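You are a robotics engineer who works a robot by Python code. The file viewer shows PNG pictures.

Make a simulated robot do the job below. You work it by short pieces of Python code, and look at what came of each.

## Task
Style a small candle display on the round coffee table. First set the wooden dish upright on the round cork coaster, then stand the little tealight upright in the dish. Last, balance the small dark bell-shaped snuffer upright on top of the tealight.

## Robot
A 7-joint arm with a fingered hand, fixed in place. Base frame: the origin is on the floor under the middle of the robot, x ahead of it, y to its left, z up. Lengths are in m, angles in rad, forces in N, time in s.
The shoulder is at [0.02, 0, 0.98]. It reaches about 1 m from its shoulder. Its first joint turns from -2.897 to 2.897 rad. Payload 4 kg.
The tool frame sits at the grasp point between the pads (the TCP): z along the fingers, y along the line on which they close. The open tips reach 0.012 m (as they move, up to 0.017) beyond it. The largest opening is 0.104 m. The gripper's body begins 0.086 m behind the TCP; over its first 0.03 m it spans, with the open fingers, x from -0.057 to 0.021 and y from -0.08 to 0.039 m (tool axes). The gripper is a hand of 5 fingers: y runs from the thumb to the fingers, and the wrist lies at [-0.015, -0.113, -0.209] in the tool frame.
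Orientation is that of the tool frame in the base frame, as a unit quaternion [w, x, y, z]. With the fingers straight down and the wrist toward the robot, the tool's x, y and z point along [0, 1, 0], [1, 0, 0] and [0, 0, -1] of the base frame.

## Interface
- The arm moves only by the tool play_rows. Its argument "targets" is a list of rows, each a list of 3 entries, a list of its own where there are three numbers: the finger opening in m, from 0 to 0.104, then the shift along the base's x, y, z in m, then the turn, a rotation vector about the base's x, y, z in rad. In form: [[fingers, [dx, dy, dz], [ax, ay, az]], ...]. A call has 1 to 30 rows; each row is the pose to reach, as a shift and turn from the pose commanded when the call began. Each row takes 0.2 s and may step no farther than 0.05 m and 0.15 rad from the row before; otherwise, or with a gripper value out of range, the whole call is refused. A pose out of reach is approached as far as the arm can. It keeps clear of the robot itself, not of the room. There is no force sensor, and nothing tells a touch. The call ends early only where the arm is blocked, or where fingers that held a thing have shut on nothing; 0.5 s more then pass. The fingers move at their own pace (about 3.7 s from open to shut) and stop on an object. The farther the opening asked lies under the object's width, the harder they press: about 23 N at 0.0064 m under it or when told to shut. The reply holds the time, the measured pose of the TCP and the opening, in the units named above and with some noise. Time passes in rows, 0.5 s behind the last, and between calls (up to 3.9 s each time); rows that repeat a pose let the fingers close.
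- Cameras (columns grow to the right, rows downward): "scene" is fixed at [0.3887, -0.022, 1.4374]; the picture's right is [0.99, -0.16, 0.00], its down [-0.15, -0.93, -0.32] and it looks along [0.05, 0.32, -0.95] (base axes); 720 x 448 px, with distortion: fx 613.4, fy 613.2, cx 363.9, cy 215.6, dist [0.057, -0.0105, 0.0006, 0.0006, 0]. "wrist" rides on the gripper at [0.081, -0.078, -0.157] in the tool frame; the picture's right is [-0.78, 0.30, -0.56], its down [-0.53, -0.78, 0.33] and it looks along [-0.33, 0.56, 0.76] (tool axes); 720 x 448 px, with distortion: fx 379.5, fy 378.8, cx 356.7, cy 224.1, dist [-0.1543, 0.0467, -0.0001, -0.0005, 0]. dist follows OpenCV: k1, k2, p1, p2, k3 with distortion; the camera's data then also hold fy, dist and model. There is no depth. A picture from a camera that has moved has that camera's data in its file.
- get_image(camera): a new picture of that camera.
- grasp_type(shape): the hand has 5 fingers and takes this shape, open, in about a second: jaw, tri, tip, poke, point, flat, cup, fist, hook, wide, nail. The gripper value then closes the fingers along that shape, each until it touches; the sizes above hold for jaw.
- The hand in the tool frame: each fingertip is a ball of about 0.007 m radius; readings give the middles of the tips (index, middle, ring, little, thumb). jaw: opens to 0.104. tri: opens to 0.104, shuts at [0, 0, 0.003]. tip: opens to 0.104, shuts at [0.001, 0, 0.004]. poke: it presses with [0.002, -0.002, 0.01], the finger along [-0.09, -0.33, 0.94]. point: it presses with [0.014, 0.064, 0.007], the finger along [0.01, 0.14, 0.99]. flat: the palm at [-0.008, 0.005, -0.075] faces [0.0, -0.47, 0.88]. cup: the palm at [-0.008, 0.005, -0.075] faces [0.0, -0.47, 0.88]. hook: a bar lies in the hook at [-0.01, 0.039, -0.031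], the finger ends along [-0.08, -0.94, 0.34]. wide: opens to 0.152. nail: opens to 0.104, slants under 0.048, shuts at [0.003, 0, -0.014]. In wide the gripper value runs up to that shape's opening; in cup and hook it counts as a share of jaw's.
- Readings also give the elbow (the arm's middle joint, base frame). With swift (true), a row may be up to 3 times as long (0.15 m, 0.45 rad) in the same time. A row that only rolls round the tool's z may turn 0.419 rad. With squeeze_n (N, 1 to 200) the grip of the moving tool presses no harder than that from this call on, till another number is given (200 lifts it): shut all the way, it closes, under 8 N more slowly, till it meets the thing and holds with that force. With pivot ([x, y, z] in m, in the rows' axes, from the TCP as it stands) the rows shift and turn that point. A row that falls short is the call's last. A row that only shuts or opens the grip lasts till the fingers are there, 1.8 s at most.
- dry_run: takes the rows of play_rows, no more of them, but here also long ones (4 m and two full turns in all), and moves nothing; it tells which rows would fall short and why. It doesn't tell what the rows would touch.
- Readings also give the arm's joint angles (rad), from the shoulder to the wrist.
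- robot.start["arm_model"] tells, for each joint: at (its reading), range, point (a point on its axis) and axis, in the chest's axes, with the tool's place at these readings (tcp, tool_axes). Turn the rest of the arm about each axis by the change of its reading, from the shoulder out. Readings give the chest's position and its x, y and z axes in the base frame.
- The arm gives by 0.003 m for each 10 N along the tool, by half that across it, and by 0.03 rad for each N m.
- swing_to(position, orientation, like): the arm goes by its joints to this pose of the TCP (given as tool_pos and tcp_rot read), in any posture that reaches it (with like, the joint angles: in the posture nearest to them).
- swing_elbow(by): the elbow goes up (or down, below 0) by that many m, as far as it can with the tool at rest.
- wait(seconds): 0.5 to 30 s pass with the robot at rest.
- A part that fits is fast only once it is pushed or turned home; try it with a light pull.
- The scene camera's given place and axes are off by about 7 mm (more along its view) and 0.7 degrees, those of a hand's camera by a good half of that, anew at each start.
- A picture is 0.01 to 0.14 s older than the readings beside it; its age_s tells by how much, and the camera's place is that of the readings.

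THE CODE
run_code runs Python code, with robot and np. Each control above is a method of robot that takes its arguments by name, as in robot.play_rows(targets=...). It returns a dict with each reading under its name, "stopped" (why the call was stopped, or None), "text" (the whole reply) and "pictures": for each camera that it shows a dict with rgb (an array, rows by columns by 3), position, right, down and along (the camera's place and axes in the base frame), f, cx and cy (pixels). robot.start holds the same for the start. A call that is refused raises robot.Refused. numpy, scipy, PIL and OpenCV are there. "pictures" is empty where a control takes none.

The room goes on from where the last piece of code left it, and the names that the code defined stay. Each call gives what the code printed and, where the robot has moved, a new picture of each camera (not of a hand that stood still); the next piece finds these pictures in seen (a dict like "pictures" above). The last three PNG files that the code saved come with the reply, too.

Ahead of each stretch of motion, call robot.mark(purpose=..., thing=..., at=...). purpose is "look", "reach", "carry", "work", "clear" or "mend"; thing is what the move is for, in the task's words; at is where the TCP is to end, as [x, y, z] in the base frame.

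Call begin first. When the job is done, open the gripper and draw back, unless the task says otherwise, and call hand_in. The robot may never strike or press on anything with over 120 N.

Request:
begin()

```text
The code runs in /workdir/runs/start0.
time: 0.0
tool_pos: [0.5728, -0.1396, 0.7249]
tcp_rot: [0.0, 0.707, 0.707, 0.0]
opening: 0.1035
shape: jaw
fingertips: [[0.0059, 0.0577, 0.003], [-0.0106, 0.0585, 0.004], [-0.0283, 0.0597, -0.0006], [-0.0427, 0.0571, -0.0187], [0.0, -0.0588, 0.0021]]
joint angles: [0.621, 0.794, 0.356, 1.815, -0.269, -0.035, -0.173]
elbow: [0.2423, -0.1576, 1.2436]
chest position: [0.0013, -0.0008, 0.9807]
chest axes: [[1.0, 0.0, 0.0], [0.0, 1.0, 0.0], [0.0, 0.0, 1.0]]
at 0 s; pictures: scene, wrist
```

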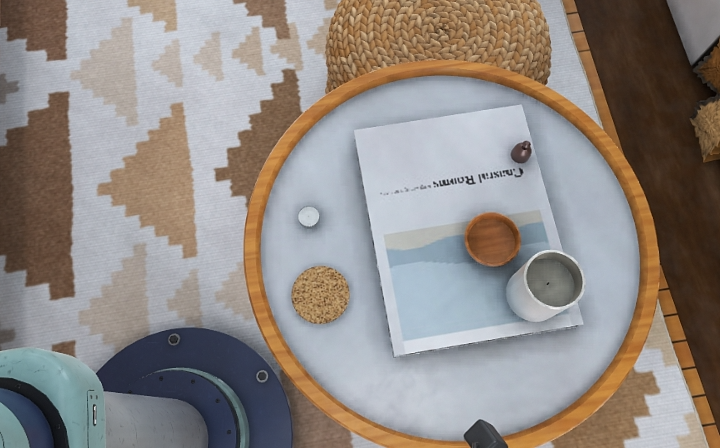

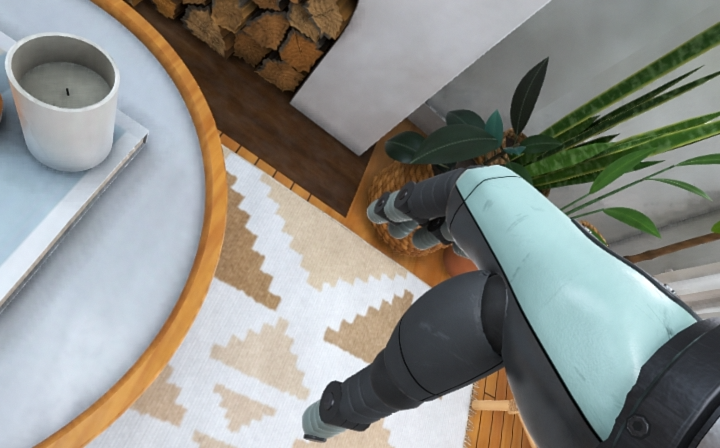

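```python
import numpy as np, cv2
from PIL import Image
s=robot.start
for k,v in s.items():
    if k!='pictures': print(k, v)
for c,p in s['pictures'].items():
    print(c,{k:(v if k!='rgb' else v.shape) for k,v in p.items()})
im=s['pictures']['scene']['rgb']
Image.fromarray(im).resize((1440,896),Image.LANCZOS).save('s0.png')
Image.fromarray(im[120:340,440:610]).resize((170*5,220*5),Image.LANCZOS).save('s1.png')
Image.fromarray(im[180:340,270:370]).resize((100*7,160*7),Image.LANCZOS).save('s2.png')
```

```text
stopped None
text time: 0.0
tool_pos: [0.5728, -0.1396, 0.7249]
tcp_rot: [0.0, 0.707, 0.707, 0.0]
opening: 0.1035
shape: jaw
fingertips: [[0.0059, 0.0577, 0.003], [-0.0106, 0.0585, 0.004], [-0.0283, 0.0597, -0.0006], [-0.0427, 0.0571, -0.0187], [0.0, -0.0588, 0.0021]]
joint angles: [0.621, 0.794, 0.356, 1.815, -0.269, -0.035, -0.173]
elbow: [0.2423, -0.1576, 1.2436]
chest position: [0.0013, -0.0008, 0.9807]
chest axes: [[1.0, 0.0, 0.0], [0.0, 1.0, 0.0], [0.0, 0.0, 1.0]]
time 0.0
tool_pos [0.5728, -0.1396, 0.7249]
tcp_rot [0.0, 0.707, 0.707, 0.0]
opening 0.1035
shape jaw
fingertips [[0.0059, 0.0577, 0.003], [-0.0106, 0.0585, 0.004], [-0.0283, 0.0597, -0.0006], [-0.0427, 0.0571, -0.0187], [0.0, -0.0588, 0.0021]]
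joint angles [0.621, 0.794, 0.356, 1.815, -0.269, -0.035, -0.173]
elbow [0.2423, -0.1576, 1.2436]
chest position [0.0013, -0.0008, 0.9807]
chest axes [[1.0, 0.0, 0.0], [0.0, 1.0, 0.0], [0.0, 0.0, 1.0]]
arm_model {'at': [0.62116, 0.79482, 0.35692, 1.81602, -0.26896, -0.03491, -0.17209], 'range': [[-2.86234, 2.86234], [-1.46608, 2.05949], [-2.56563, 2.56563], [0.03491, 2.6529], [-2.86234, 2.86234], [-2.00713, 2.00713], [-3.00197, 3.00197]], 'point': [[0.02, 0.0, -0.19], [0.02, 0.0, 0.0], [0.0862, -0.0474, 0.0798], [0.2406, -0.1578, 0.2661], [0.3104, -0.1571, 0.1666], [0.4587, -0.1556, -0.045], [0.5008, -0.1556, -0.1009]], 'axis': [[0.0, 0.0, -1.0], [0.582, 0.8132, 0.0], [0.5804, -0.4154, 0.7004], [0.3463, 0.9044, 0.2494], [0.5741, 0.0059, -0.8188], [0.1367, 0.9852, 0.103], [0.6019, 0.0, -0.7986]], 'slides': [False, False, False, False, False, False, False], 'tcp': [0.5722, -0.1406, -0.2542], 'tool_axes': [[0.0, 1.0, 0.0], [1.0, 0.0, 0.0001], [0.0001, 0.0, -1.0]]}
scene {'position': array([ 0.3887, -0.022 ,  1.4374]), 'right': array([ 0.9866, -0.1634,  0.    ]), 'down': array([-0.1547, -0.934 , -0.3222]), 'along': array([ 0.0526,  0.3178, -0.9467]), 'f': 613.4, 'cx': 363.9, 'cy': 215.6, 'fy': 613.2, 'dist': array([ 0.057 , -0.0105,  0.0006,  0.0006,  0.    ]), 'model': 'radial', 'age_s': 0.103, 'rgb': (448, 720, 3)}
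wrist {'position': array([ 0.4951, -0.0595,  0.8817]), 'right': array([ 0.2964, -0.7766,  0.5559]), 'down': array([-0.7764, -0.5348, -0.3333]), 'along': array([ 0.5561, -0.3329, -0.7615]), 'f': 379.5, 'cx': 356.7, 'cy': 224.1, 'fy': 378.8, 'dist': array([-1.543e-01,  4.670e-02, -1.000e-04, -5.000e-04,  0.000e+00]), 'model': 'radial', 'age_s': 0.054, 'rgb': (448, 720, 3)}
at 0 s; pictures: s0.png, s1.png, s2.png
```

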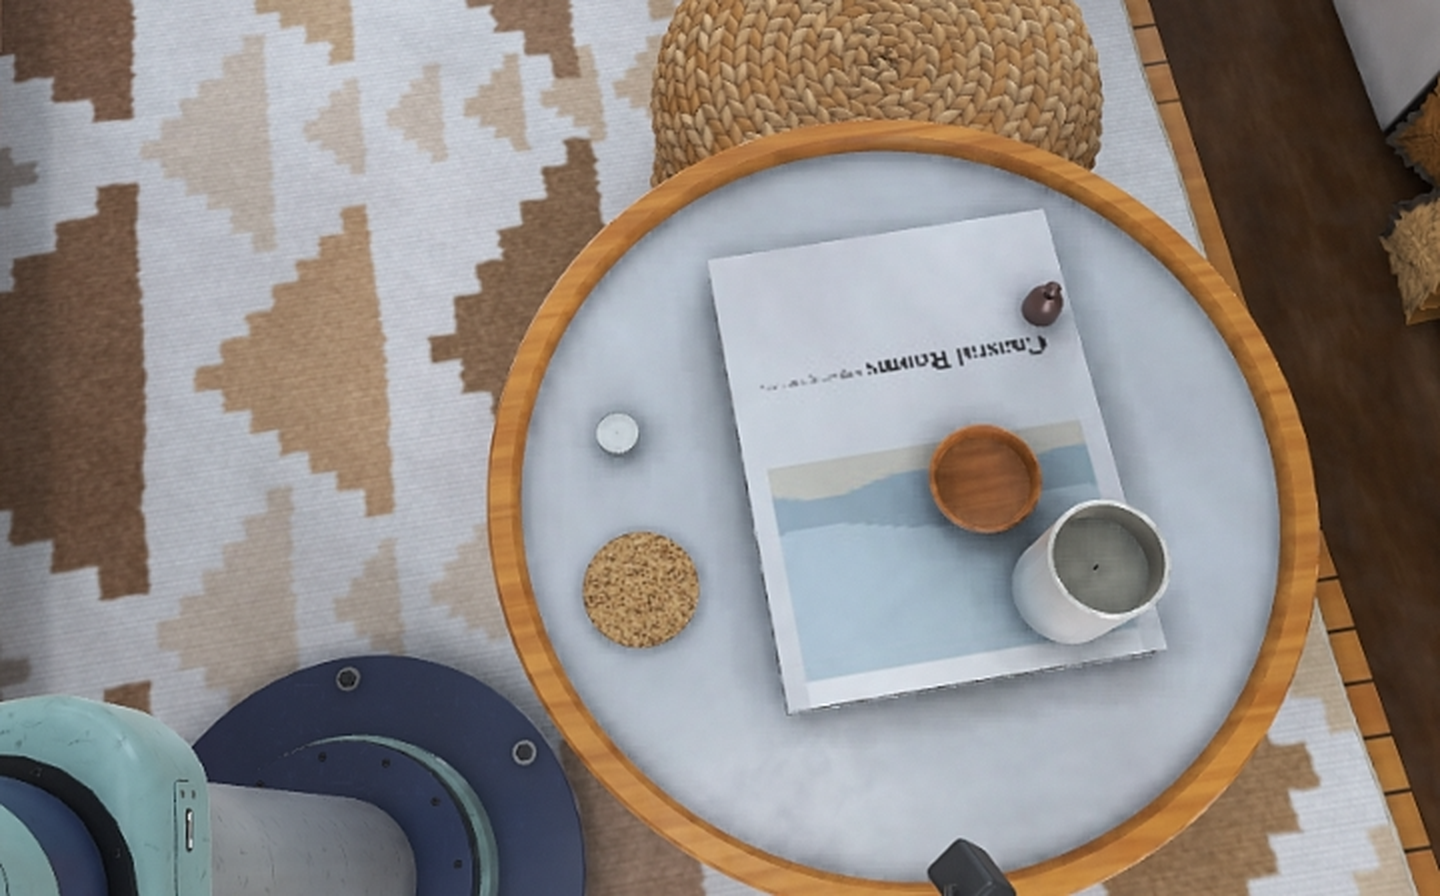

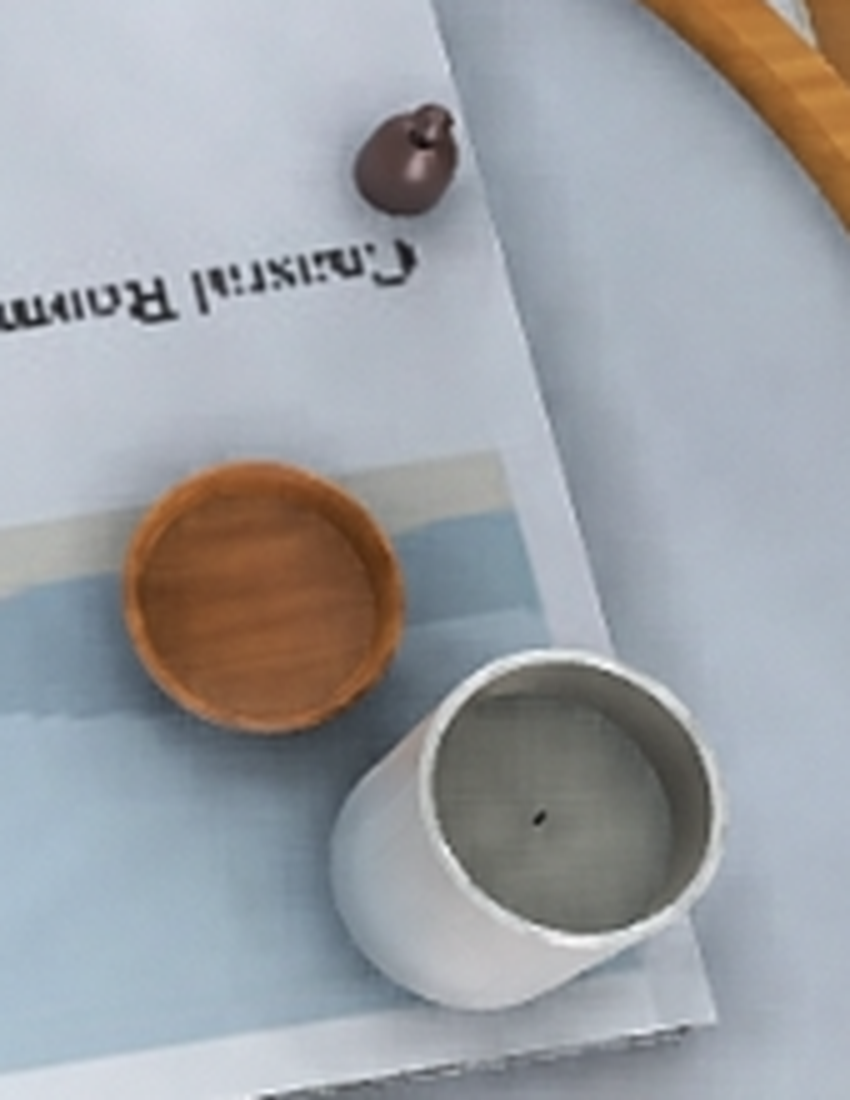

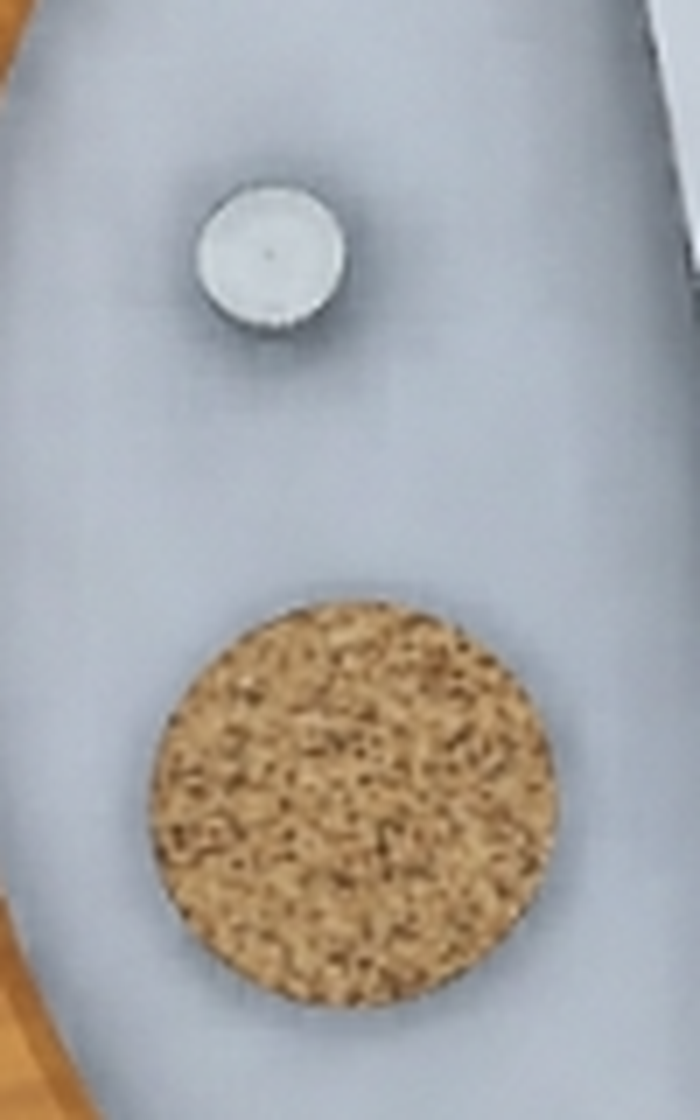

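```python
from scipy.spatial.transform import Rotation as Rot
from scipy.optimize import least_squares
def Kmat(p): return np.array([[p['f'],0,p['cx']],[0,p['fy'],p['cy']],[0,0,1.]])
def Rcam(p):
    M=np.array([p['right'],p['down'],p['along']]); u,_,vt=np.linalg.svd(M); return u@vt
def ray(p,uv):
    uv=np.array(uv,float).reshape(-1,1,2)
    n=cv2.undistortPointsIter(uv,Kmat(p),np.array(p['dist']),None,None,(3,100,1e-10)).reshape(-1,2)
    d=np.c_[n,np.ones(len(n))]@Rcam(p)
    d/=np.linalg.norm(d,axis=1)[:,None]
    return d if len(d)>1 else d[0]
def proj(p,X):
    X=np.array(X,float).reshape(-1,3)
    c=(X-p['position'])@Rcam(p).T
    uv,_=cv2.projectPoints(c,np.zeros(3),np.zeros(3),Kmat(p),np.array(p['dist']))
    uv=uv.reshape(-1,2)
    return uv if len(uv)>1 else uv[0]
def onz(p,uv,z):
    d=np.atleast_2d(ray(p,uv)); t=(z-p['position'][2])/d[:,2]
    X=p['position']+d*t[:,None]
    return X if len(X)>1 else X[0]
def tri(obs):
    A=np.zeros((3,3));b=np.zeros(3)
    for p,uv in obs:
        d=ray(p,uv);M=np.eye(3)-np.outer(d,d);A+=M;b+=M@p['position']
    X=np.linalg.solve(A,b)
    return X,[np.round(proj(p,X)-uv,1) for p,uv in obs]
def crop(p,x0,y0,x1,y1,k,name,grid=10):
    im=p['rgb'] if isinstance(p,dict) else p
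    a=cv2.resize(np.ascontiguousarray(im[y0:y1,x0:x1]),None,fx=k,fy=k,interpolation=cv2.INTER_CUBIC)
    if grid:
        for x in range((x0//grid+1)*grid,x1,grid):
            X=int((x-x0+.5)*k); cv2.line(a,(X,0),(X,8),(255,0,0),1); cv2.putText(a,str(x),(X-12,20),0,.35,(255,0,0),1)
        for y in range((y0//grid+1)*grid,y1,grid):
            Y=int((y-y0+.5)*k); cv2.line(a,(0,Y),(8,Y),(255,0,0),1); cv2.putText(a,str(y),(10,Y+4),0,.35,(255,0,0),1)
    Image.fromarray(a).save(name); return a
S0=s['pictures']['scene'];W0=s['pictures']['wrist']
crop(W0,0,20,170,200,6,'a.png')
crop(S0,495,235,600,340,9,'b.png')
print(tri([(S0,(547.5,283.3)),(W0,(67.5,91))]))
print(tri([(S0,(583,324)),(W0,(148.5,131))]))
```

```text
(array([0.71542995, 0.13888379, 0.4749744 ]), [array([3. , 1.2]), array([-4.9,  1.1])])
(array([0.79017498, 0.07581286, 0.37269677]), [array([3. , 2.3]), array([-4.4,  0. ])])
at 0 s; pictures: a.png, b.png
```

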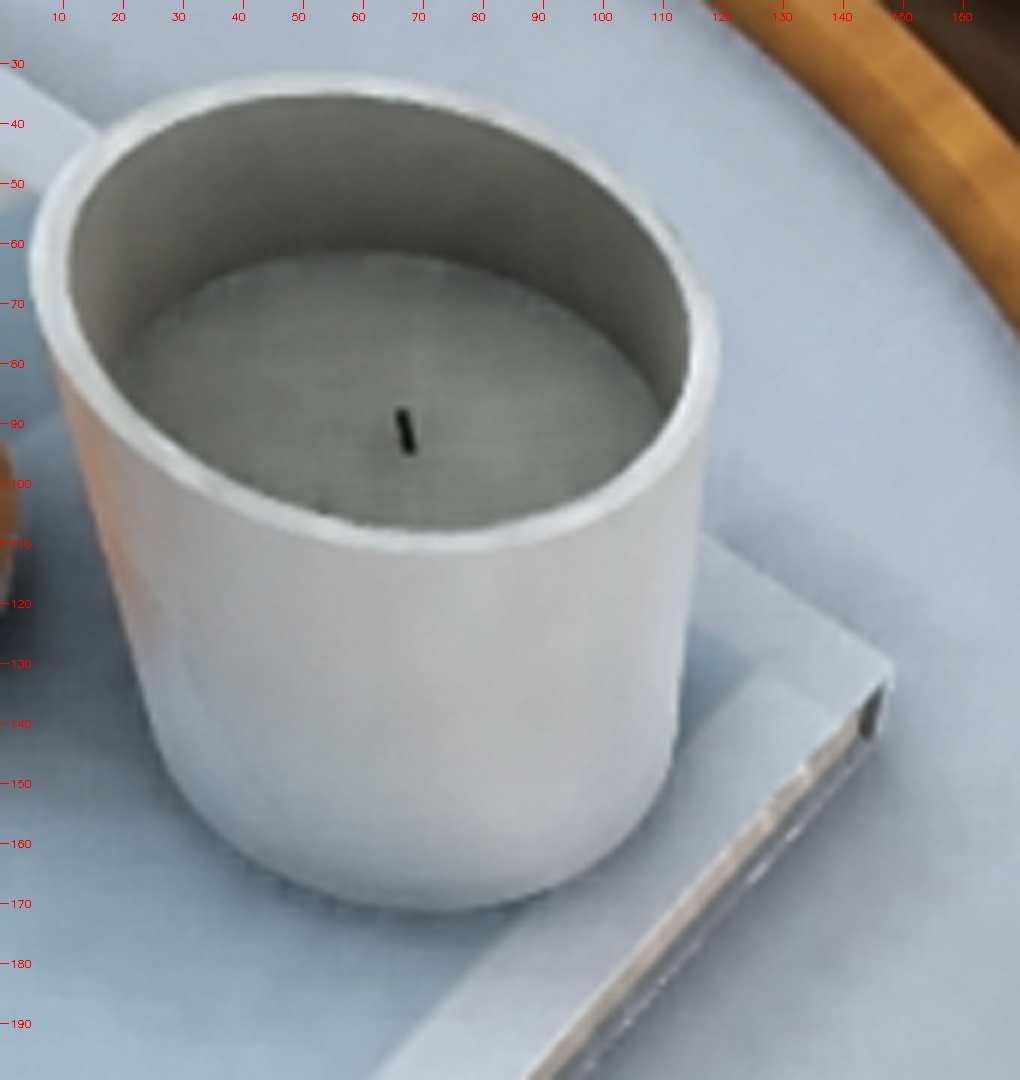

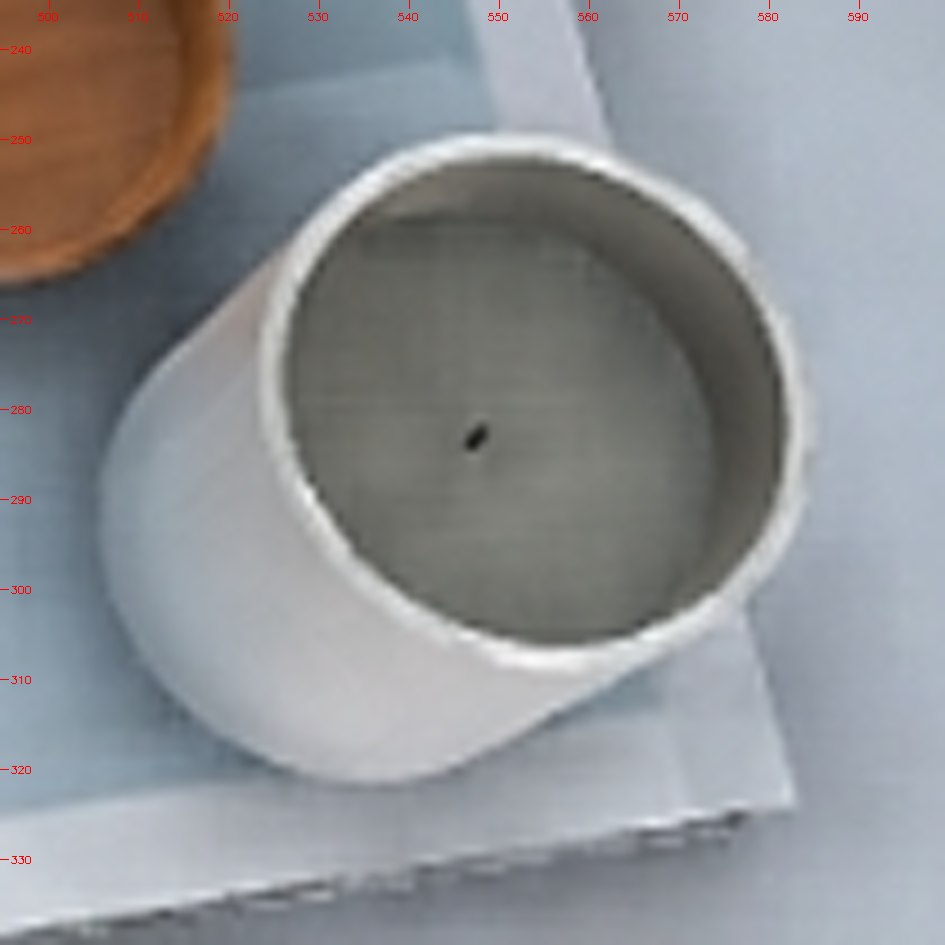

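```python
np.set_printoptions(precision=4,suppress=True)
for zb in (0.37,0.40):
    print('zb',zb)
    for n,uv,z,px in [('dish',(492.5,239),zb+.02,56),('snuf',(520.5,154),zb,20),('tea',(308.5,216),zb-.005,21.5),('coast',(320.3,294.5),zb-.015,58),('jar',(554,279),zb+.11,60)]:
        X=onz(S0,uv,z); dep=(X-S0['position'])@S0['along']
        print(n,X,px*dep/613.4)
    print(onz(S0,[(354.5,130),(522,105),(583,324),(393.5,356)],zb))
    print(onz(S0,[(244,255),(660,270),(445,60),(450,448)],zb))
crop(S0,455,200,530,275,12,'a.png')
crop(S0,500,130,545,175,20,'b.png',5)
crop(S0,285,195,330,240,20,'c.png',5)
```

```text
zb 0.37
dish [0.665  0.2491 0.39  ] 0.09971600706077226
snuf [0.7608 0.4096 0.37  ] 0.03805819661426308
tea [0.3473 0.354  0.365 ] 0.03969644125067872
coast [0.3478 0.2074 0.355 ] 0.10358175279344647
jar [0.7214 0.1457 0.48  ] 0.09558221833009607
[[0.4586 0.5114 0.37  ]
 [0.7888 0.5106 0.37  ]
 [0.7873 0.0807 0.37  ]
 [0.4564 0.0794 0.37  ]]
[[ 0.2235  0.2978  0.37  ]
 [ 0.9459  0.1514  0.37  ]
 [ 0.662   0.6347  0.37  ]
 [ 0.5203 -0.0774  0.37  ]]
zb 0.4
dish [0.6571 0.2413 0.42  ] 0.09685990603745433
snuf [0.7504 0.3975 0.4   ] 0.036988545219820604
tea [0.3485 0.3435 0.395 ] 0.03858594774310658
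coast [0.349  0.2011 0.385 ] 0.10071086164063475
jar [0.711  0.1405 0.51  ] 0.09258716239746304
[[0.4567 0.4964 0.4   ]
 [0.7776 0.4956 0.4   ]
 [0.7761 0.0778 0.4   ]
 [0.4545 0.0765 0.4   ]]
[[ 0.2281  0.2888  0.4   ]
 [ 0.9302  0.1466  0.4   ]
 [ 0.6543  0.6162  0.4   ]
 [ 0.5166 -0.0759  0.4   ]]
at 0 s; pictures: a.png, b.png, c.png
```

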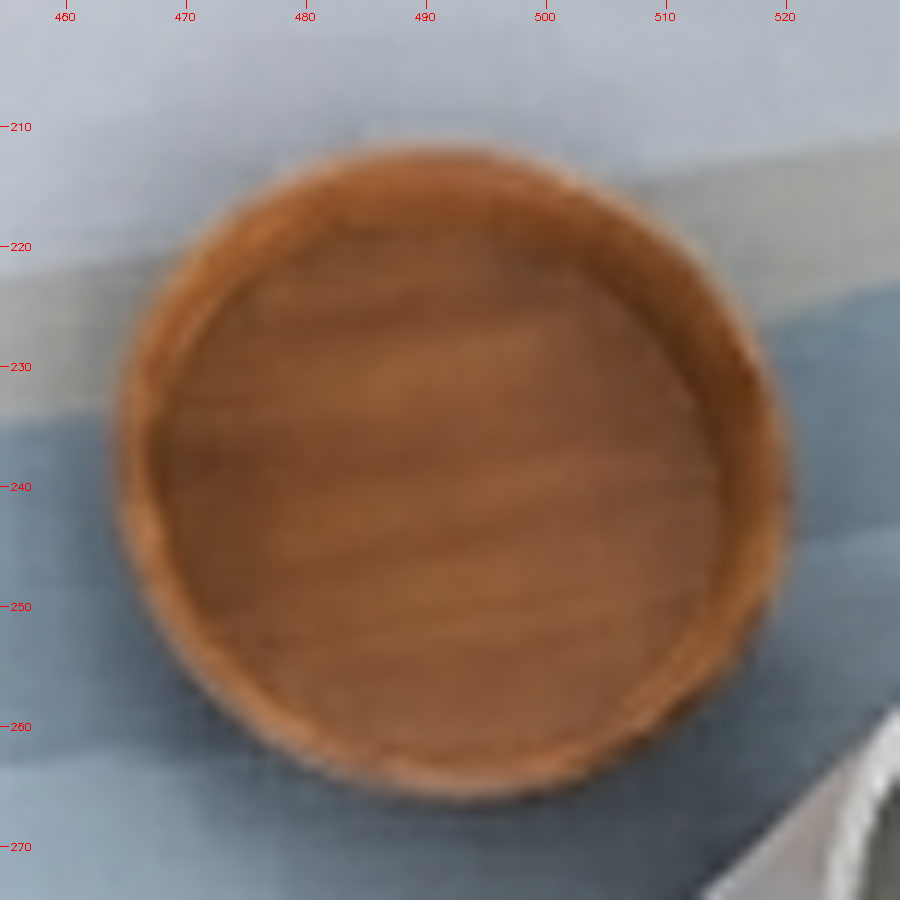

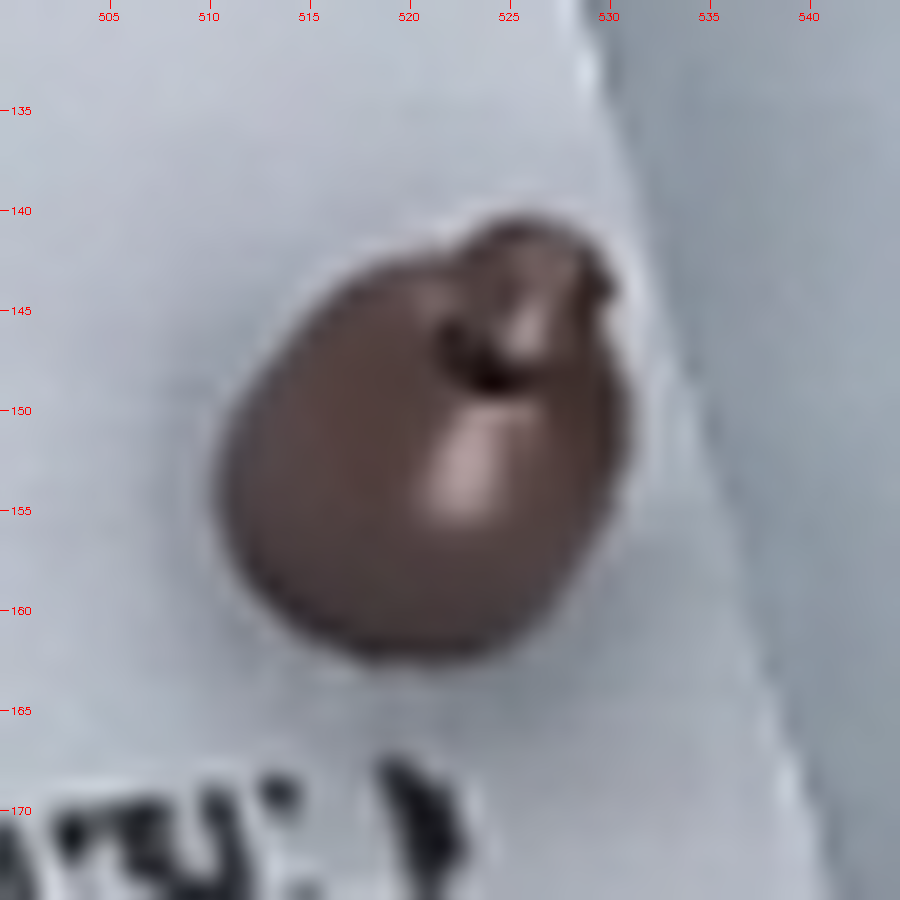

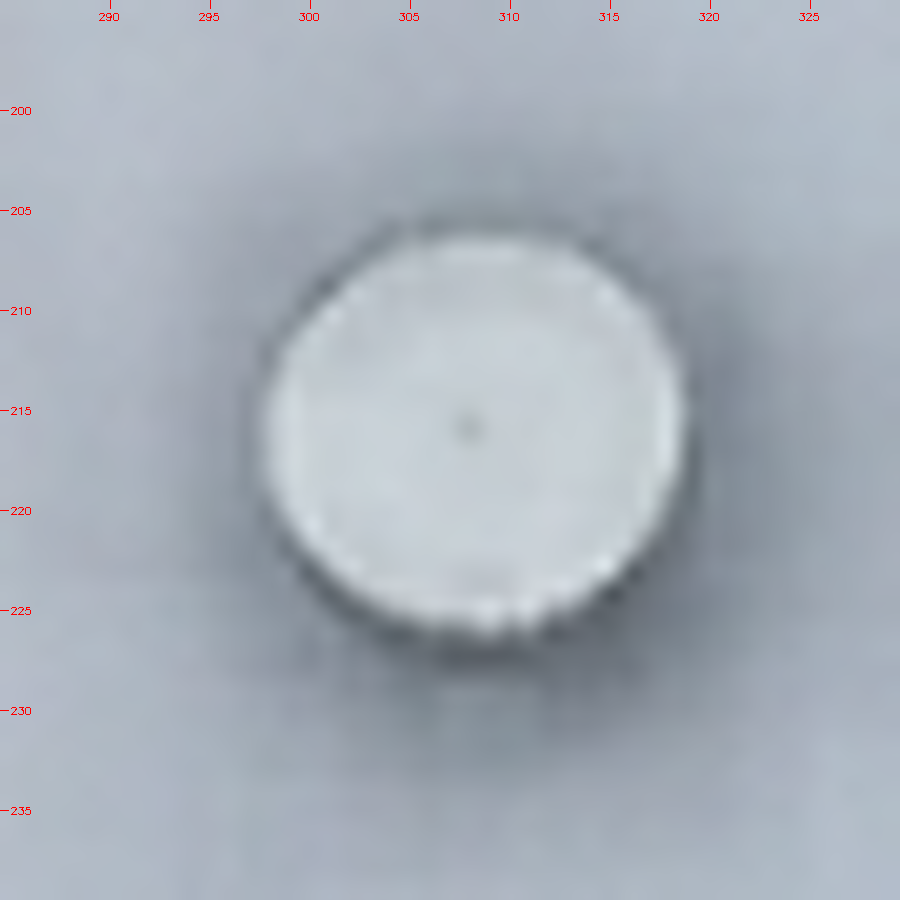

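```python
L=[robot.get_image(camera='wrist') for i in range(6)]
print(L[0].keys()); print(L[0]['text'])
for r in L:
    p=r['pictures']['wrist']; print(r.get('time'),r.get('tool_pos'),r.get('tcp_rot'),p['position'],p['along'])
LS=[robot.get_image(camera='scene')['pictures']['scene'] for i in range(8)]
print([np.std(LS[0]['rgb'].astype(float)-q['rgb']) for q in LS])
import inspect
print([m for m in dir(robot) if not m.startswith('_')])
```

```text
dict_keys(['stopped', 'text', 'taken', 'pictures'])
taken
None None None [ 0.4951 -0.0595  0.8817] [ 0.5561 -0.3329 -0.7615]
None None None [ 0.4951 -0.0595  0.8817] [ 0.5561 -0.3329 -0.7615]
None None None [ 0.4951 -0.0595  0.8817] [ 0.5561 -0.3329 -0.7615]
None None None [ 0.4951 -0.0595  0.8817] [ 0.5561 -0.3329 -0.7615]
None None None [ 0.4951 -0.0595  0.8817] [ 0.5561 -0.3329 -0.7615]
None None None [ 0.4951 -0.0595  0.8817] [ 0.5561 -0.3329 -0.7615]
[np.float64(0.0), np.float64(1.0858721261910733), np.float64(1.0861821123738804), np.float64(1.0863449551178148), np.float64(1.0871413094365636), np.float64(1.084722717843592), np.float64(1.08538532846455), np.float64(1.0855001803772366)]
['Refused', 'start']
at 0 s; pictures: none, as the robot has not moved
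```

```python
from scipy.interpolate import PchipInterpolator
R0=Rot.from_matrix(np.array([[0,1,0],[1,0,0],[0,0,-1.]]).T)
def ori(yaw,pitch=0,roll=0):
    # yaw about base z; pitch>0: fingers point outward (wrist lower, nearer); roll>0: hand body leans to tool +x
    return Rot.from_euler('z',yaw,degrees=True)*Rot.from_euler('y',-pitch,degrees=True)*Rot.from_euler('x',-roll,degrees=True)*R0
cmd={'p':np.array([0.5725,-0.1401,0.7254]),'R':R0,'g':0.104}
def mkrows(wps,v=0.04,w=0.11,nmin=2,n=None):
    P=[np.zeros(3)];Q=[np.zeros(3)];G=[cmd['g']]
    for p,R,g in wps:
        P.append(np.array(p)-cmd['p']);Q.append((R*cmd['R'].inv()).as_rotvec());G.append(g)
    P=np.array(P);Q=np.array(Q);G=np.array(G)
    seg=np.maximum(np.maximum(np.linalg.norm(np.diff(P,axis=0),axis=1)/v,np.linalg.norm(np.diff(Q,axis=0),axis=1)/w),0.3)
    T=np.r_[0,np.cumsum(seg)]
    f=PchipInterpolator(T,np.c_[G,P,Q])
    N=n or max(nmin,int(np.ceil(T[-1]*1.3)))
    while True:
        u=np.arange(1,N+1)/N
        u=0.4*u+0.6*(3*u**2-2*u**3)
        A=f(u*T[-1]); B=np.diff(np.r_[f([0]),A],axis=0)
        if np.linalg.norm(B[:,1:4],axis=1).max()<0.049 and np.linalg.norm(B[:,4:],axis=1).max()<0.145: break
        N+=1
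    return [[float(np.clip(round(a[0],5),0,max(G))),[float(x) for x in a[1:4]],[float(x) for x in a[4:]]] for a in A]
log=[]
def play(rows,**kw):
    r=robot.play_rows(targets=rows,**kw)
    cmd['p']=cmd['p']+np.array(rows[-1][1]);cmd['R']=Rot.from_rotvec(rows[-1][2])*cmd['R'];cmd['g']=rows[-1][0]
    q=r['tcp_rot'];Rm=Rot.from_quat([q[1],q[2],q[3],q[0]])
    print(r['text']);print('stopped',r['stopped'],'cmd',cmd['p'],'dp',np.array(r['tool_pos'])-cmd['p'],'dR',(Rm*cmd['R'].inv()).as_rotvec())
    log.append({'r':r,'p':cmd['p'].copy(),'R':cmd['R'],'Rm':Rm,'pm':np.array(r['tool_pos'])})
    return r
def go(wps,v=0.04,w=0.11,n=None,nmin=2,**kw): return play(mkrows(wps,v,w,nmin,n),**kw)
def dry(wps):
    rows=[[g,[float(x) for x in np.array(p)-cmd['p']],[float(x) for x in (R*cmd['R'].inv()).as_rotvec()]] for p,R,g in wps]
    print(robot.dry_run(targets=rows)['text'])
CAMP=np.array([0.081,-0.078,-0.157]);CAMR=(Rcam(W0)@R0.as_matrix())
def wcam(p,R):
    M=CAMR@R.as_matrix().T
    d=dict(W0);d.update(position=np.array(p)+R.apply(CAMP),right=M[0],down=M[1],along=M[2]);return d
pts=[(0.657,0.241,0.42),(0.75,0.3975,0.41),(0.711,0.14,0.51),(0.349,0.2,0.385),(0.3485,0.3435,0.39)]
for p,R in [((0.6,0.1,0.69),ori(22)),((0.62,0.19,0.64),ori(30,10)),((0.65,0.24,0.53),ori(30,0,8))]:
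    print(proj(wcam(p,R),pts).round())
dry([((0.62,0.19,0.64),ori(30),.1),((0.657,0.241,0.41),ori(30,0,8),.1),((0.5,0.22,0.5),ori(30,0,8),.1),((0.349,0.2,0.39),ori(30,0,8),.1),((0.349,0.344,0.39),ori(40,0,0),.1)])
for pt in (0,10,20,30):
    dry([((0.62,0.19,0.64),ori(30),.1),((0.75,0.3975,0.43),ori(28,pt),.1)])
```

```text
[[ 177.  211.]
 [ 164.   85.]
 [ 296.  230.]
 [-170.  489.]
 [-487.  360.]]
[[  213.   307.]
 [  204.   165.]
 [  357.   339.]
 [-1210.  1423.]
 [-1669.   840.]]
[[   261.    306.]
 [   255.     98.]
 [   453.    374.]
 [-11539.  10418.]
 [-44933.  13562.]]
every row is in reach
fingertips at the last pose, as now bent (base frame): [[0.389, 0.385, 0.387], [0.401, 0.373, 0.386], [0.412, 0.36, 0.39], [0.42, 0.347, 0.409], [0.303, 0.306, 0.388]]
would fall short: row 2 (row 2: joint 4 at its end (1 is at the shoulder); short by 0.039 m and 0.0 rad; no clear posture reaches the last pose from here)
fingertips at the last pose, as now bent (base frame): [[0.798, 0.43, 0.427], [0.807, 0.415, 0.426], [0.815, 0.4, 0.43], [0.82, 0.386, 0.449], [0.698, 0.369, 0.428]]
would fall short: row 2 (row 2: joint 4 at its end (1 is at the shoulder); short by 0.016 m and 0.0 rad; no clear posture reaches the last pose from here)
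fingertips at the last pose, as now bent (base frame): [[0.798, 0.429, 0.438], [0.807, 0.415, 0.437], [0.814, 0.4, 0.441], [0.817, 0.384, 0.459], [0.699, 0.37, 0.418]]
every row is in reach
fingertips at the last pose, as now bent (base frame): [[0.796, 0.428, 0.447], [0.805, 0.414, 0.447], [0.812, 0.398, 0.451], [0.811, 0.381, 0.468], [0.701, 0.371, 0.408]]
every row is in reach
fingertips at the last pose, as now bent (base frame): [[0.793, 0.427, 0.457], [0.802, 0.412, 0.456], [0.808, 0.396, 0.46], [0.805, 0.378, 0.475], [0.705, 0.373, 0.399]]
at 0 s; pictures: scene, wrist
```

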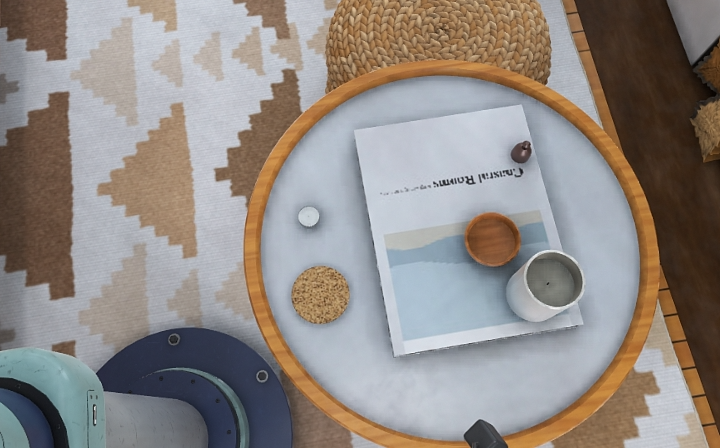

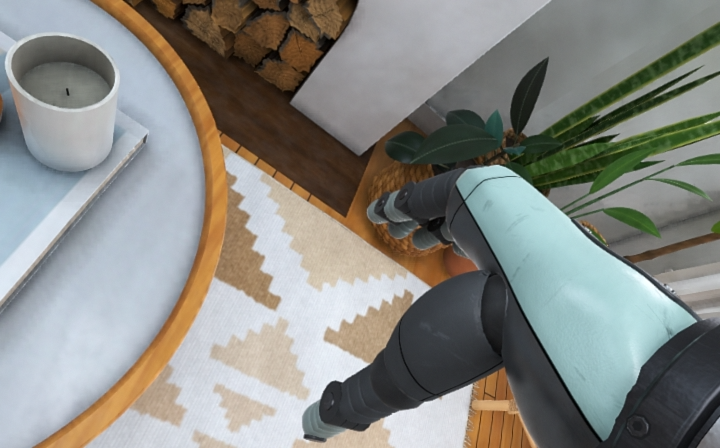

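```python
S0=dict(S0); S0['rgb']=np.mean([q['rgb'] for q in LS],axis=0).round().astype(np.uint8)
robot.mark(purpose='reach',thing='wooden dish',at=[0.657,0.241,0.42])
r=go([((0.62,0.18,0.66),ori(26,0,4),0.104)])
```

```text
time: 2.9
tool_pos: [0.621, 0.1789, 0.6595]
tcp_rot: [0.028, 0.529, 0.848, -0.02]
opening: 0.1035
shape: jaw
fingertips: [[0.0059, 0.0577, 0.003], [-0.0106, 0.0585, 0.004], [-0.0283, 0.0597, -0.0006], [-0.0427, 0.0571, -0.0187], [0.0, -0.0588, 0.0021]]
joint angles: [-0.178, 0.977, 0.101, 1.611, -0.103, -0.087, -0.162]
elbow: [0.3296, 0.0538, 1.1924]
joints allow a turn about the tool's z of: [3.316, -3.142]
chest position: [0.0013, -0.0008, 0.9807]
chest axes: [[1.0, 0.0, 0.0], [0.0, 1.0, 0.0], [0.0, 0.0, 1.0]]
stopped None cmd [0.62 0.18 0.66] dp [ 0.001  -0.0011 -0.0005] dR [-0.0009  0.0044  0.0014]
at 3 s; pictures: scene, wrist
```

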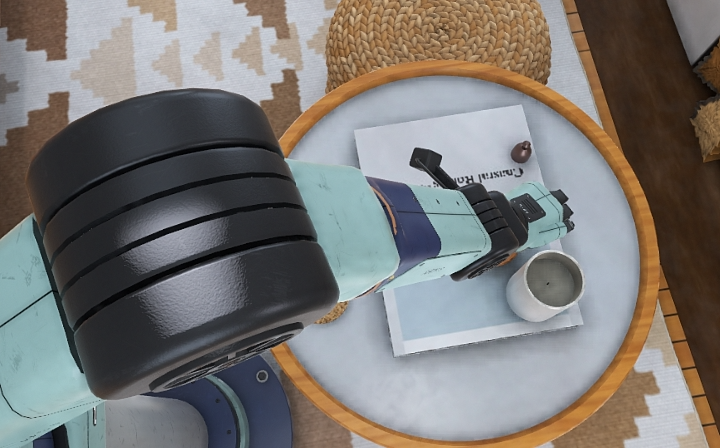

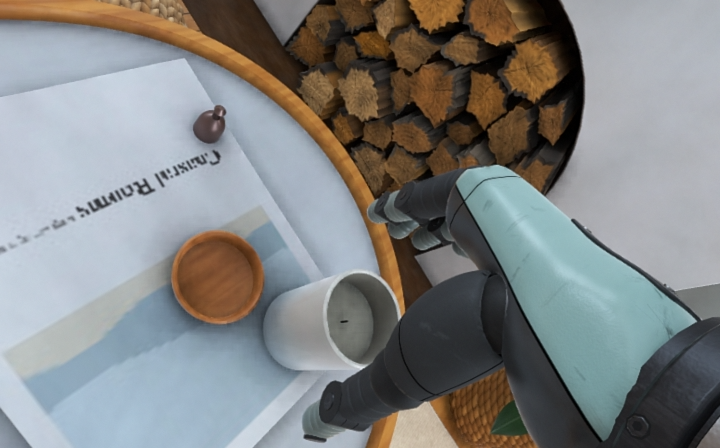

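```python
def avgpic(cam,n=6):
    L=[robot.get_image(camera=cam)['pictures'][cam] for i in range(n)]
    p=dict(L[-1]);p['rgb']=np.mean([q['rgb'] for q in L],axis=0).round().astype(np.uint8);return p
W1=avgpic('wrist');S1=avgpic('scene');W1['log']=log[-1]
print(W1['position'],W1['along'],seen['wrist']['position'])
crop(W1,160,195,290,335,7,'a.png')
crop(W1,165,45,255,180,7,'b.png')
crop(W1,255,260,410,385,7,'c.png')
print(tri([(W1,(344,321.5)),(W0,(67.3,91.3))]))
```

```text
[0.5104 0.2283 0.8116] [ 0.6681 -0.1028 -0.737 ] [0.5104 0.2283 0.8116]
(array([0.7002, 0.1192, 0.5114]), [array([-0.7,  0.6]), array([ 0.4, -0.7])])
at 3 s; pictures: a.png, b.png, c.png
```

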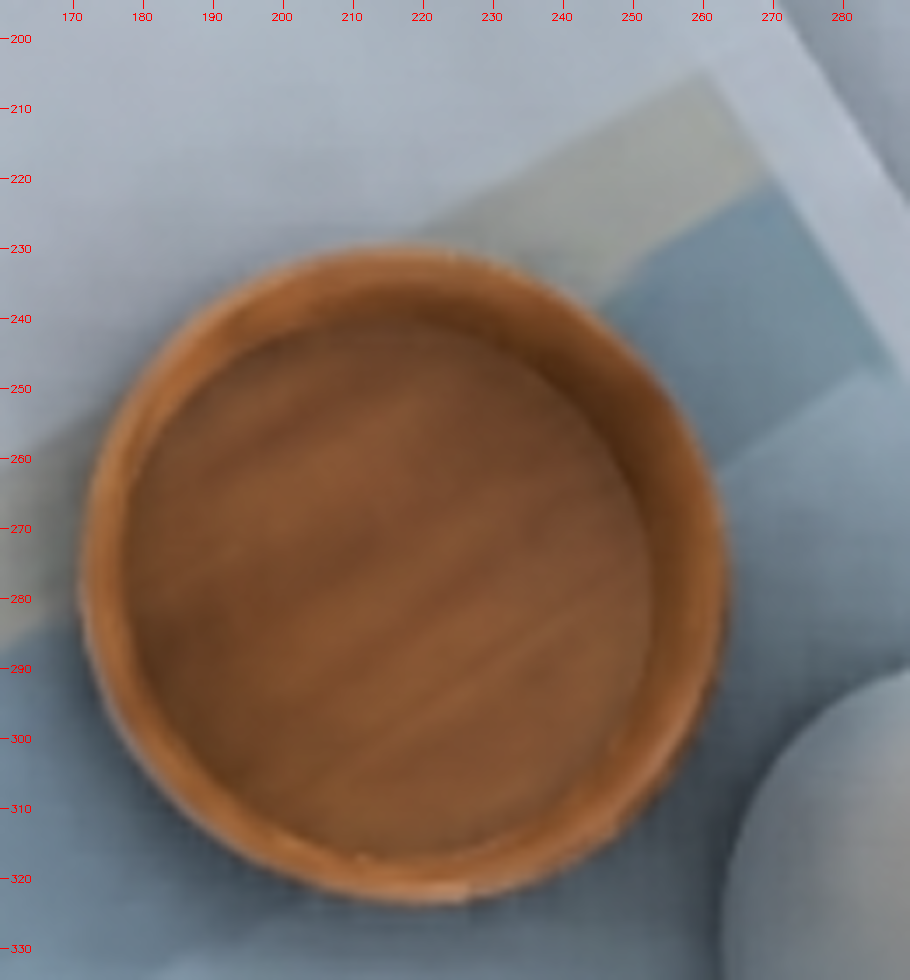

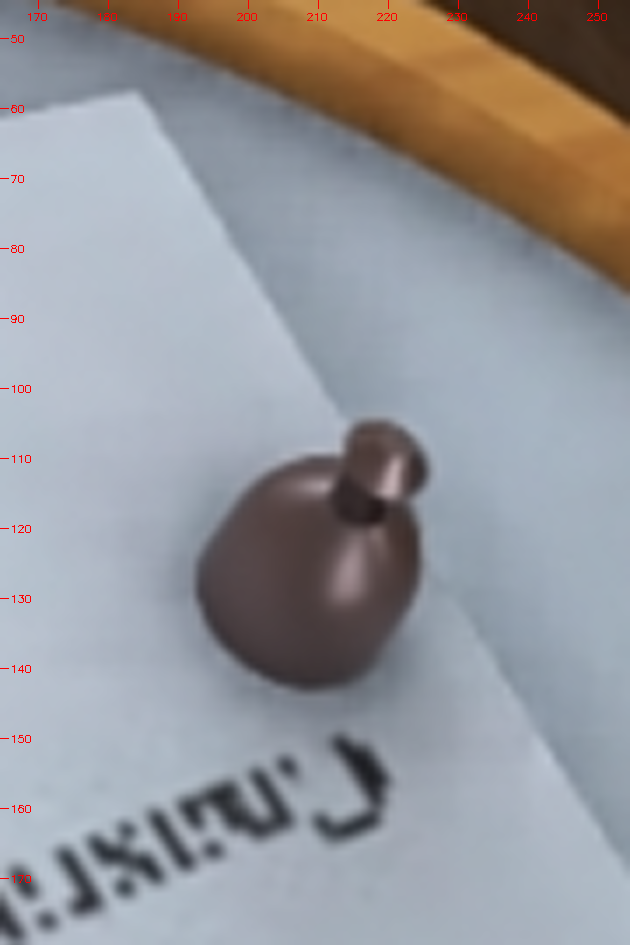

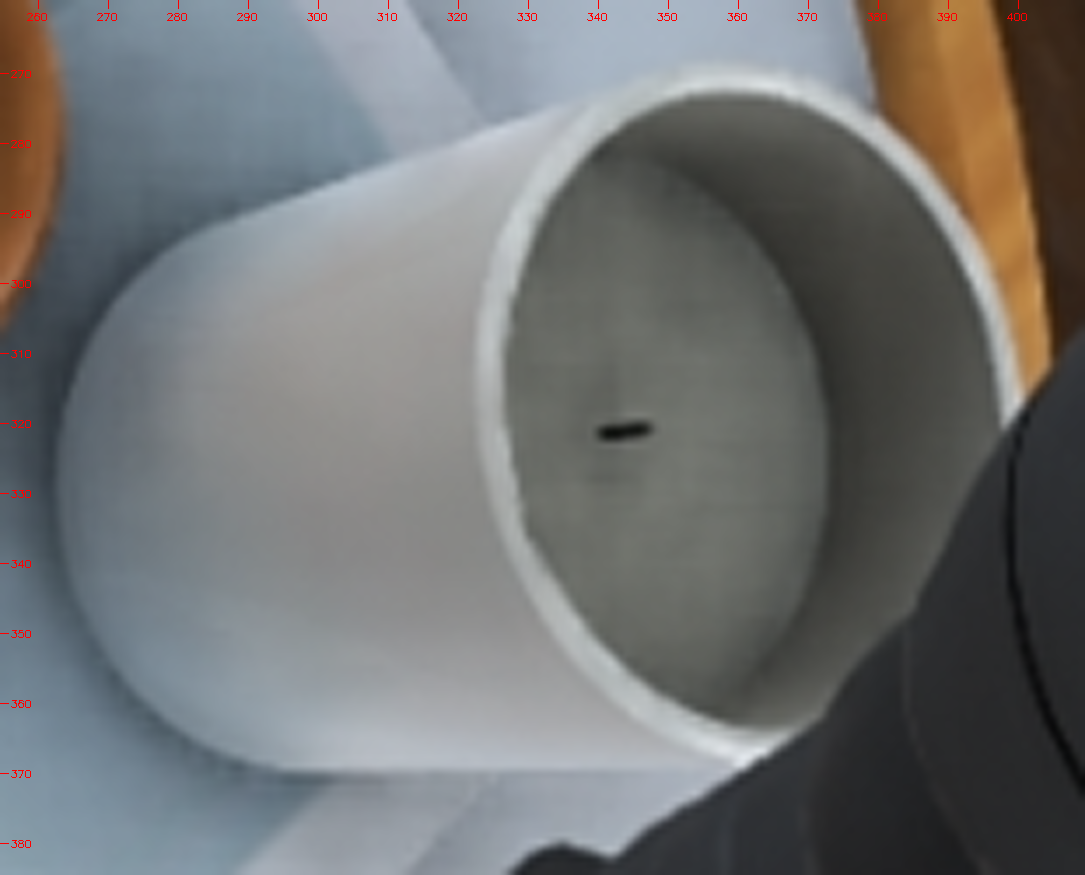

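```python
from scipy.ndimage import map_coordinates, gaussian_filter
views={'S0':S0,'W0':W0,'W1':W1}
par={}; prior={}
def addp(n,v,sig=None):
    par[n]=np.atleast_1d(np.array(v,float))
    if sig is not None: prior[n]=(par[n].copy(),np.atleast_1d(np.array(sig,float)))
addp('scam',np.zeros(6),[.006,.006,.01,.009,.009,.009]);addp('wcam',np.zeros(6),[.0035,.0035,.005,.005,.005,.005])
for v in ('W0','W1'): addp('n'+v,np.zeros(6),[.0006]*3+[.0015]*3)
def cam(v,P=None):
    P=P or par;p=views[v];d=P['scam'] if v[0]=='S' else P['wcam']+P.get('n'+v,0)
    M=Rcam(p);q=dict(p);q['position']=p['position']+d[:3]@M
    M2=Rot.from_rotvec(d[3:]).as_matrix().T@M;q.update(right=M2[0],down=M2[1],along=M2[2]);return q
def circ(c,r,n=72,a0=0,a1=360):
    a=np.radians(np.linspace(a0,a1,n,endpoint=False));return np.c_[c[0]+r*np.cos(a),c[1]+r*np.sin(a),np.full(n,c[2])],np.c_[np.cos(a),np.sin(a),0*a]
def chan(rgb,ch):
    f=rgb.astype(float)
    return {'g':f.mean(2),'rb':f[...,0]-f[...,2],'b':f[...,2],'y':f@[.299,.587,.114]}[ch]
def edges(v,X,Nn,ch,sign,rng=4,thr=3,p=None):
    # X model points, Nn outward dirs; sign: +1 channel rises outward, -1 falls, 0 any
    p=p or cam(v);im=gaussian_filter(chan(p['rgb'],ch),0.6)
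    c=(X-p['position'])@Rcam(p).T;ok=(c[:,2]>0.02)&(np.hypot(c[:,0],c[:,1])<1.5*c[:,2])
    if ok.sum()<2: return np.zeros((0,2))
    X=X[ok];Nn=Nn[ok]
    u=proj(p,X);T=np.cross([0,0,1],Nn);t=proj(p,X+1e-4*T)-u;o=proj(p,X+1e-4*Nn)-u
    n=np.c_[t[:,1],-t[:,0]];n/=np.linalg.norm(n,axis=1)[:,None];n*=np.sign((n*o).sum(1))[:,None]
    out=[];ss=np.arange(-rng,rng+.01,.1)
    for a,b in zip(u,n):
        if not(3<a[0]<716 and 3<a[1]<444): continue
        if v[0]=='W' and 'mask' in views[v] and views[v]['mask'][int(a[1]),int(a[0])]: continue
        q=a+ss[:,None]*b
        x0=int(max(0,a[0]-rng-6));y0=int(max(0,a[1]-rng-6));sub=im[y0:int(a[1]+rng+7),x0:int(a[0]+rng+7)]
        pr=map_coordinates(sub,[q[:,1]-y0,q[:,0]-x0],order=3,mode='nearest');g=np.gradient(pr,.1)
        g=np.abs(g) if sign==0 else g*sign
        i=g.argmax()
        if 0<i<len(ss)-1 and g[i]>thr: out.append(q[i])
    return np.array(out).reshape(-1,2)
pobs=[];cobs={};lobs={}
def getpt(n,P):
    a=P[n];return a if len(a)==3 else np.r_[a,P['zb']]
def resid(P,verbose=False):
    C={v:cam(v,P) for v in views};out=[]
    for n,v,uv,sg in pobs:
        e=(proj(C[v],getpt(n,P))-uv);out.append(e/sg)
        if verbose and not n.startswith('f'): print(n,v,e.round(2))
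    for (n,v),(uv,sg) in cobs.items():
        c=P[n];X=onz(C[v],uv,c[2]);d=X[:,:2]-c[:2];rr=np.linalg.norm(d,axis=1)
        e=(rr-c[3])*C[v]['f']/np.linalg.norm(X-C[v]['position'],axis=1);out.append(e/sg)
        if verbose: print(n,v,len(e),e.mean().round(2),e.std().round(2))
    for (n,v),(uv,sg) in lobs.items():
        a,d=P[n];X=onz(C[v],uv,P['zb'][0]);e=(X[:,0]*np.cos(a)+X[:,1]*np.sin(a)-d)*C[v]['f']/np.linalg.norm(X-C[v]['position'],axis=1);out.append(e/sg)
        if verbose: print(n,v,len(e),e.mean().round(2),e.std().round(2))
    o=np.concatenate(out);o=np.sign(o)*np.sqrt(2*(np.sqrt(1+o*o)-1))
    return np.concatenate([o]+[(P[n]-m)/sg for n,(m,sg) in prior.items()]+[f(P) for f in extra])
extra=[]
sd={}
def solve(verbose=True):
    names=list(par);ix=np.cumsum([0]+[len(par[n]) for n in names])
    un=lambda x:{n:x[ix[i]:ix[i+1]] for i,n in enumerate(names)}
    r=least_squares(lambda x:resid(un(x)),np.concatenate([par[n] for n in names]),x_scale=0.003,diff_step=None,max_nfev=40)
    par.update(un(r.x));cov=np.linalg.pinv(r.jac.T@r.jac,1e-14);sd.update(un(np.sqrt(np.diag(cov))))
    if verbose:
        resid(par,True)
        for n in names:
            if not n.startswith('f'): print(n,par[n],'+-',sd[n])
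addp('zb',0.43)
addp('wick',[.7,.12,.51]);pobs+=[('wick','S0',(547.5,283.1),.4),('wick','W0',(67.2,91.4),.4),('wick','W1',(343.8,321.1),.4)]
addp('cFR',[.76,.47]);pobs+=[('cFR','S0',(521.7,104.4),.7),('cFR','W1',(184.2,57.5),.7)]
addp('cNR',[.76,.06]);pobs+=[('cNR','S0',(583,324),.7),('cNR','W0',(148.7,130.5),.7)]
addp('pic',[.74,.26]);pobs+=[('pic','S0',(539.7,209.6),.7),('pic','W1',(260,204.3),.7)]
addp('knob',[.74,.37,.47]);pobs+=[('knob','S0',(526.2,144),.7),('knob','W1',(219.7,110.3),.7)]
addp('dc',[.65,.22,.45]);pobs+=[('dc','S0',(492.3,238.8),1),('dc','W1',(218.5,276.5),1.5)]
solve()
print(onz(cam('S0'),[(354.5,130),(522,105),(583,324),(393.5,356)],par['zb'][0]))
print(onz(cam('S0'),[(260.5,255),(639.5,270),(445,75.5),(440,441)],par['zb'][0]-.02))
```

```text
wick S0 [0.16 0.08]
wick W0 [-0.07 -0.02]
wick W1 [-0.05  0.03]
cFR S0 [ 0.13 -0.12]
cFR W1 [-0.09  0.12]
cNR S0 [-0.29 -0.24]
cNR W0 [ 0.31 -0.01]
pic S0 [-0.17 -0.01]
pic W1 [ 0.12 -0.04]
knob S0 [0.01 0.09]
knob W1 [-0.02 -0.05]
dc S0 [-0.32  0.24]
dc W1 [ 0.28 -0.45]
scam [ 0.0022  0.0048 -0.0015 -0.0068  0.0011  0.0031] +- [0.0048 0.0047 0.0066 0.0047 0.0053 0.0057]
wcam [-0.0015 -0.0013 -0.0023  0.0013 -0.0003  0.0011] +- [0.003  0.0031 0.0047 0.0047 0.0046 0.0034]
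nW0 [ 0.     -0.0001 -0.      0.0002  0.0001  0.0001] +- [0.0006 0.0006 0.0006 0.0015 0.0015 0.0015]
nW1 [-0.0001  0.      0.     -0.     -0.0001 -0.    ] +- [0.0006 0.0006 0.0006 0.0015 0.0015 0.0015]
zb [0.4206] +- [0.0071]
wick [0.6992 0.1224 0.5128] +- [0.0053 0.003  0.0053]
cFR [0.7704 0.4716] +- [0.0068 0.0052]
cNR [0.7682 0.0628] +- [0.0064 0.0035]
pic [0.7503 0.2661] +- [0.0064 0.0036]
knob [0.741  0.3719 0.4689] +- [0.0069 0.0047 0.0082]
dc [0.6512 0.2225 0.4409] +- [0.0059 0.0033 0.0099]
[[0.457  0.472  0.4206]
 [0.7703 0.4701 0.4206]
 [0.7686 0.0623 0.4206]
 [0.4537 0.0621 0.4206]]
[[ 0.258   0.2715  0.4006]
 [ 0.8959  0.1377  0.4006]
 [ 0.6483  0.5665  0.4006]
 [ 0.5033 -0.0761  0.4006]]
at 3 s; pictures: none, as the robot has not moved
```

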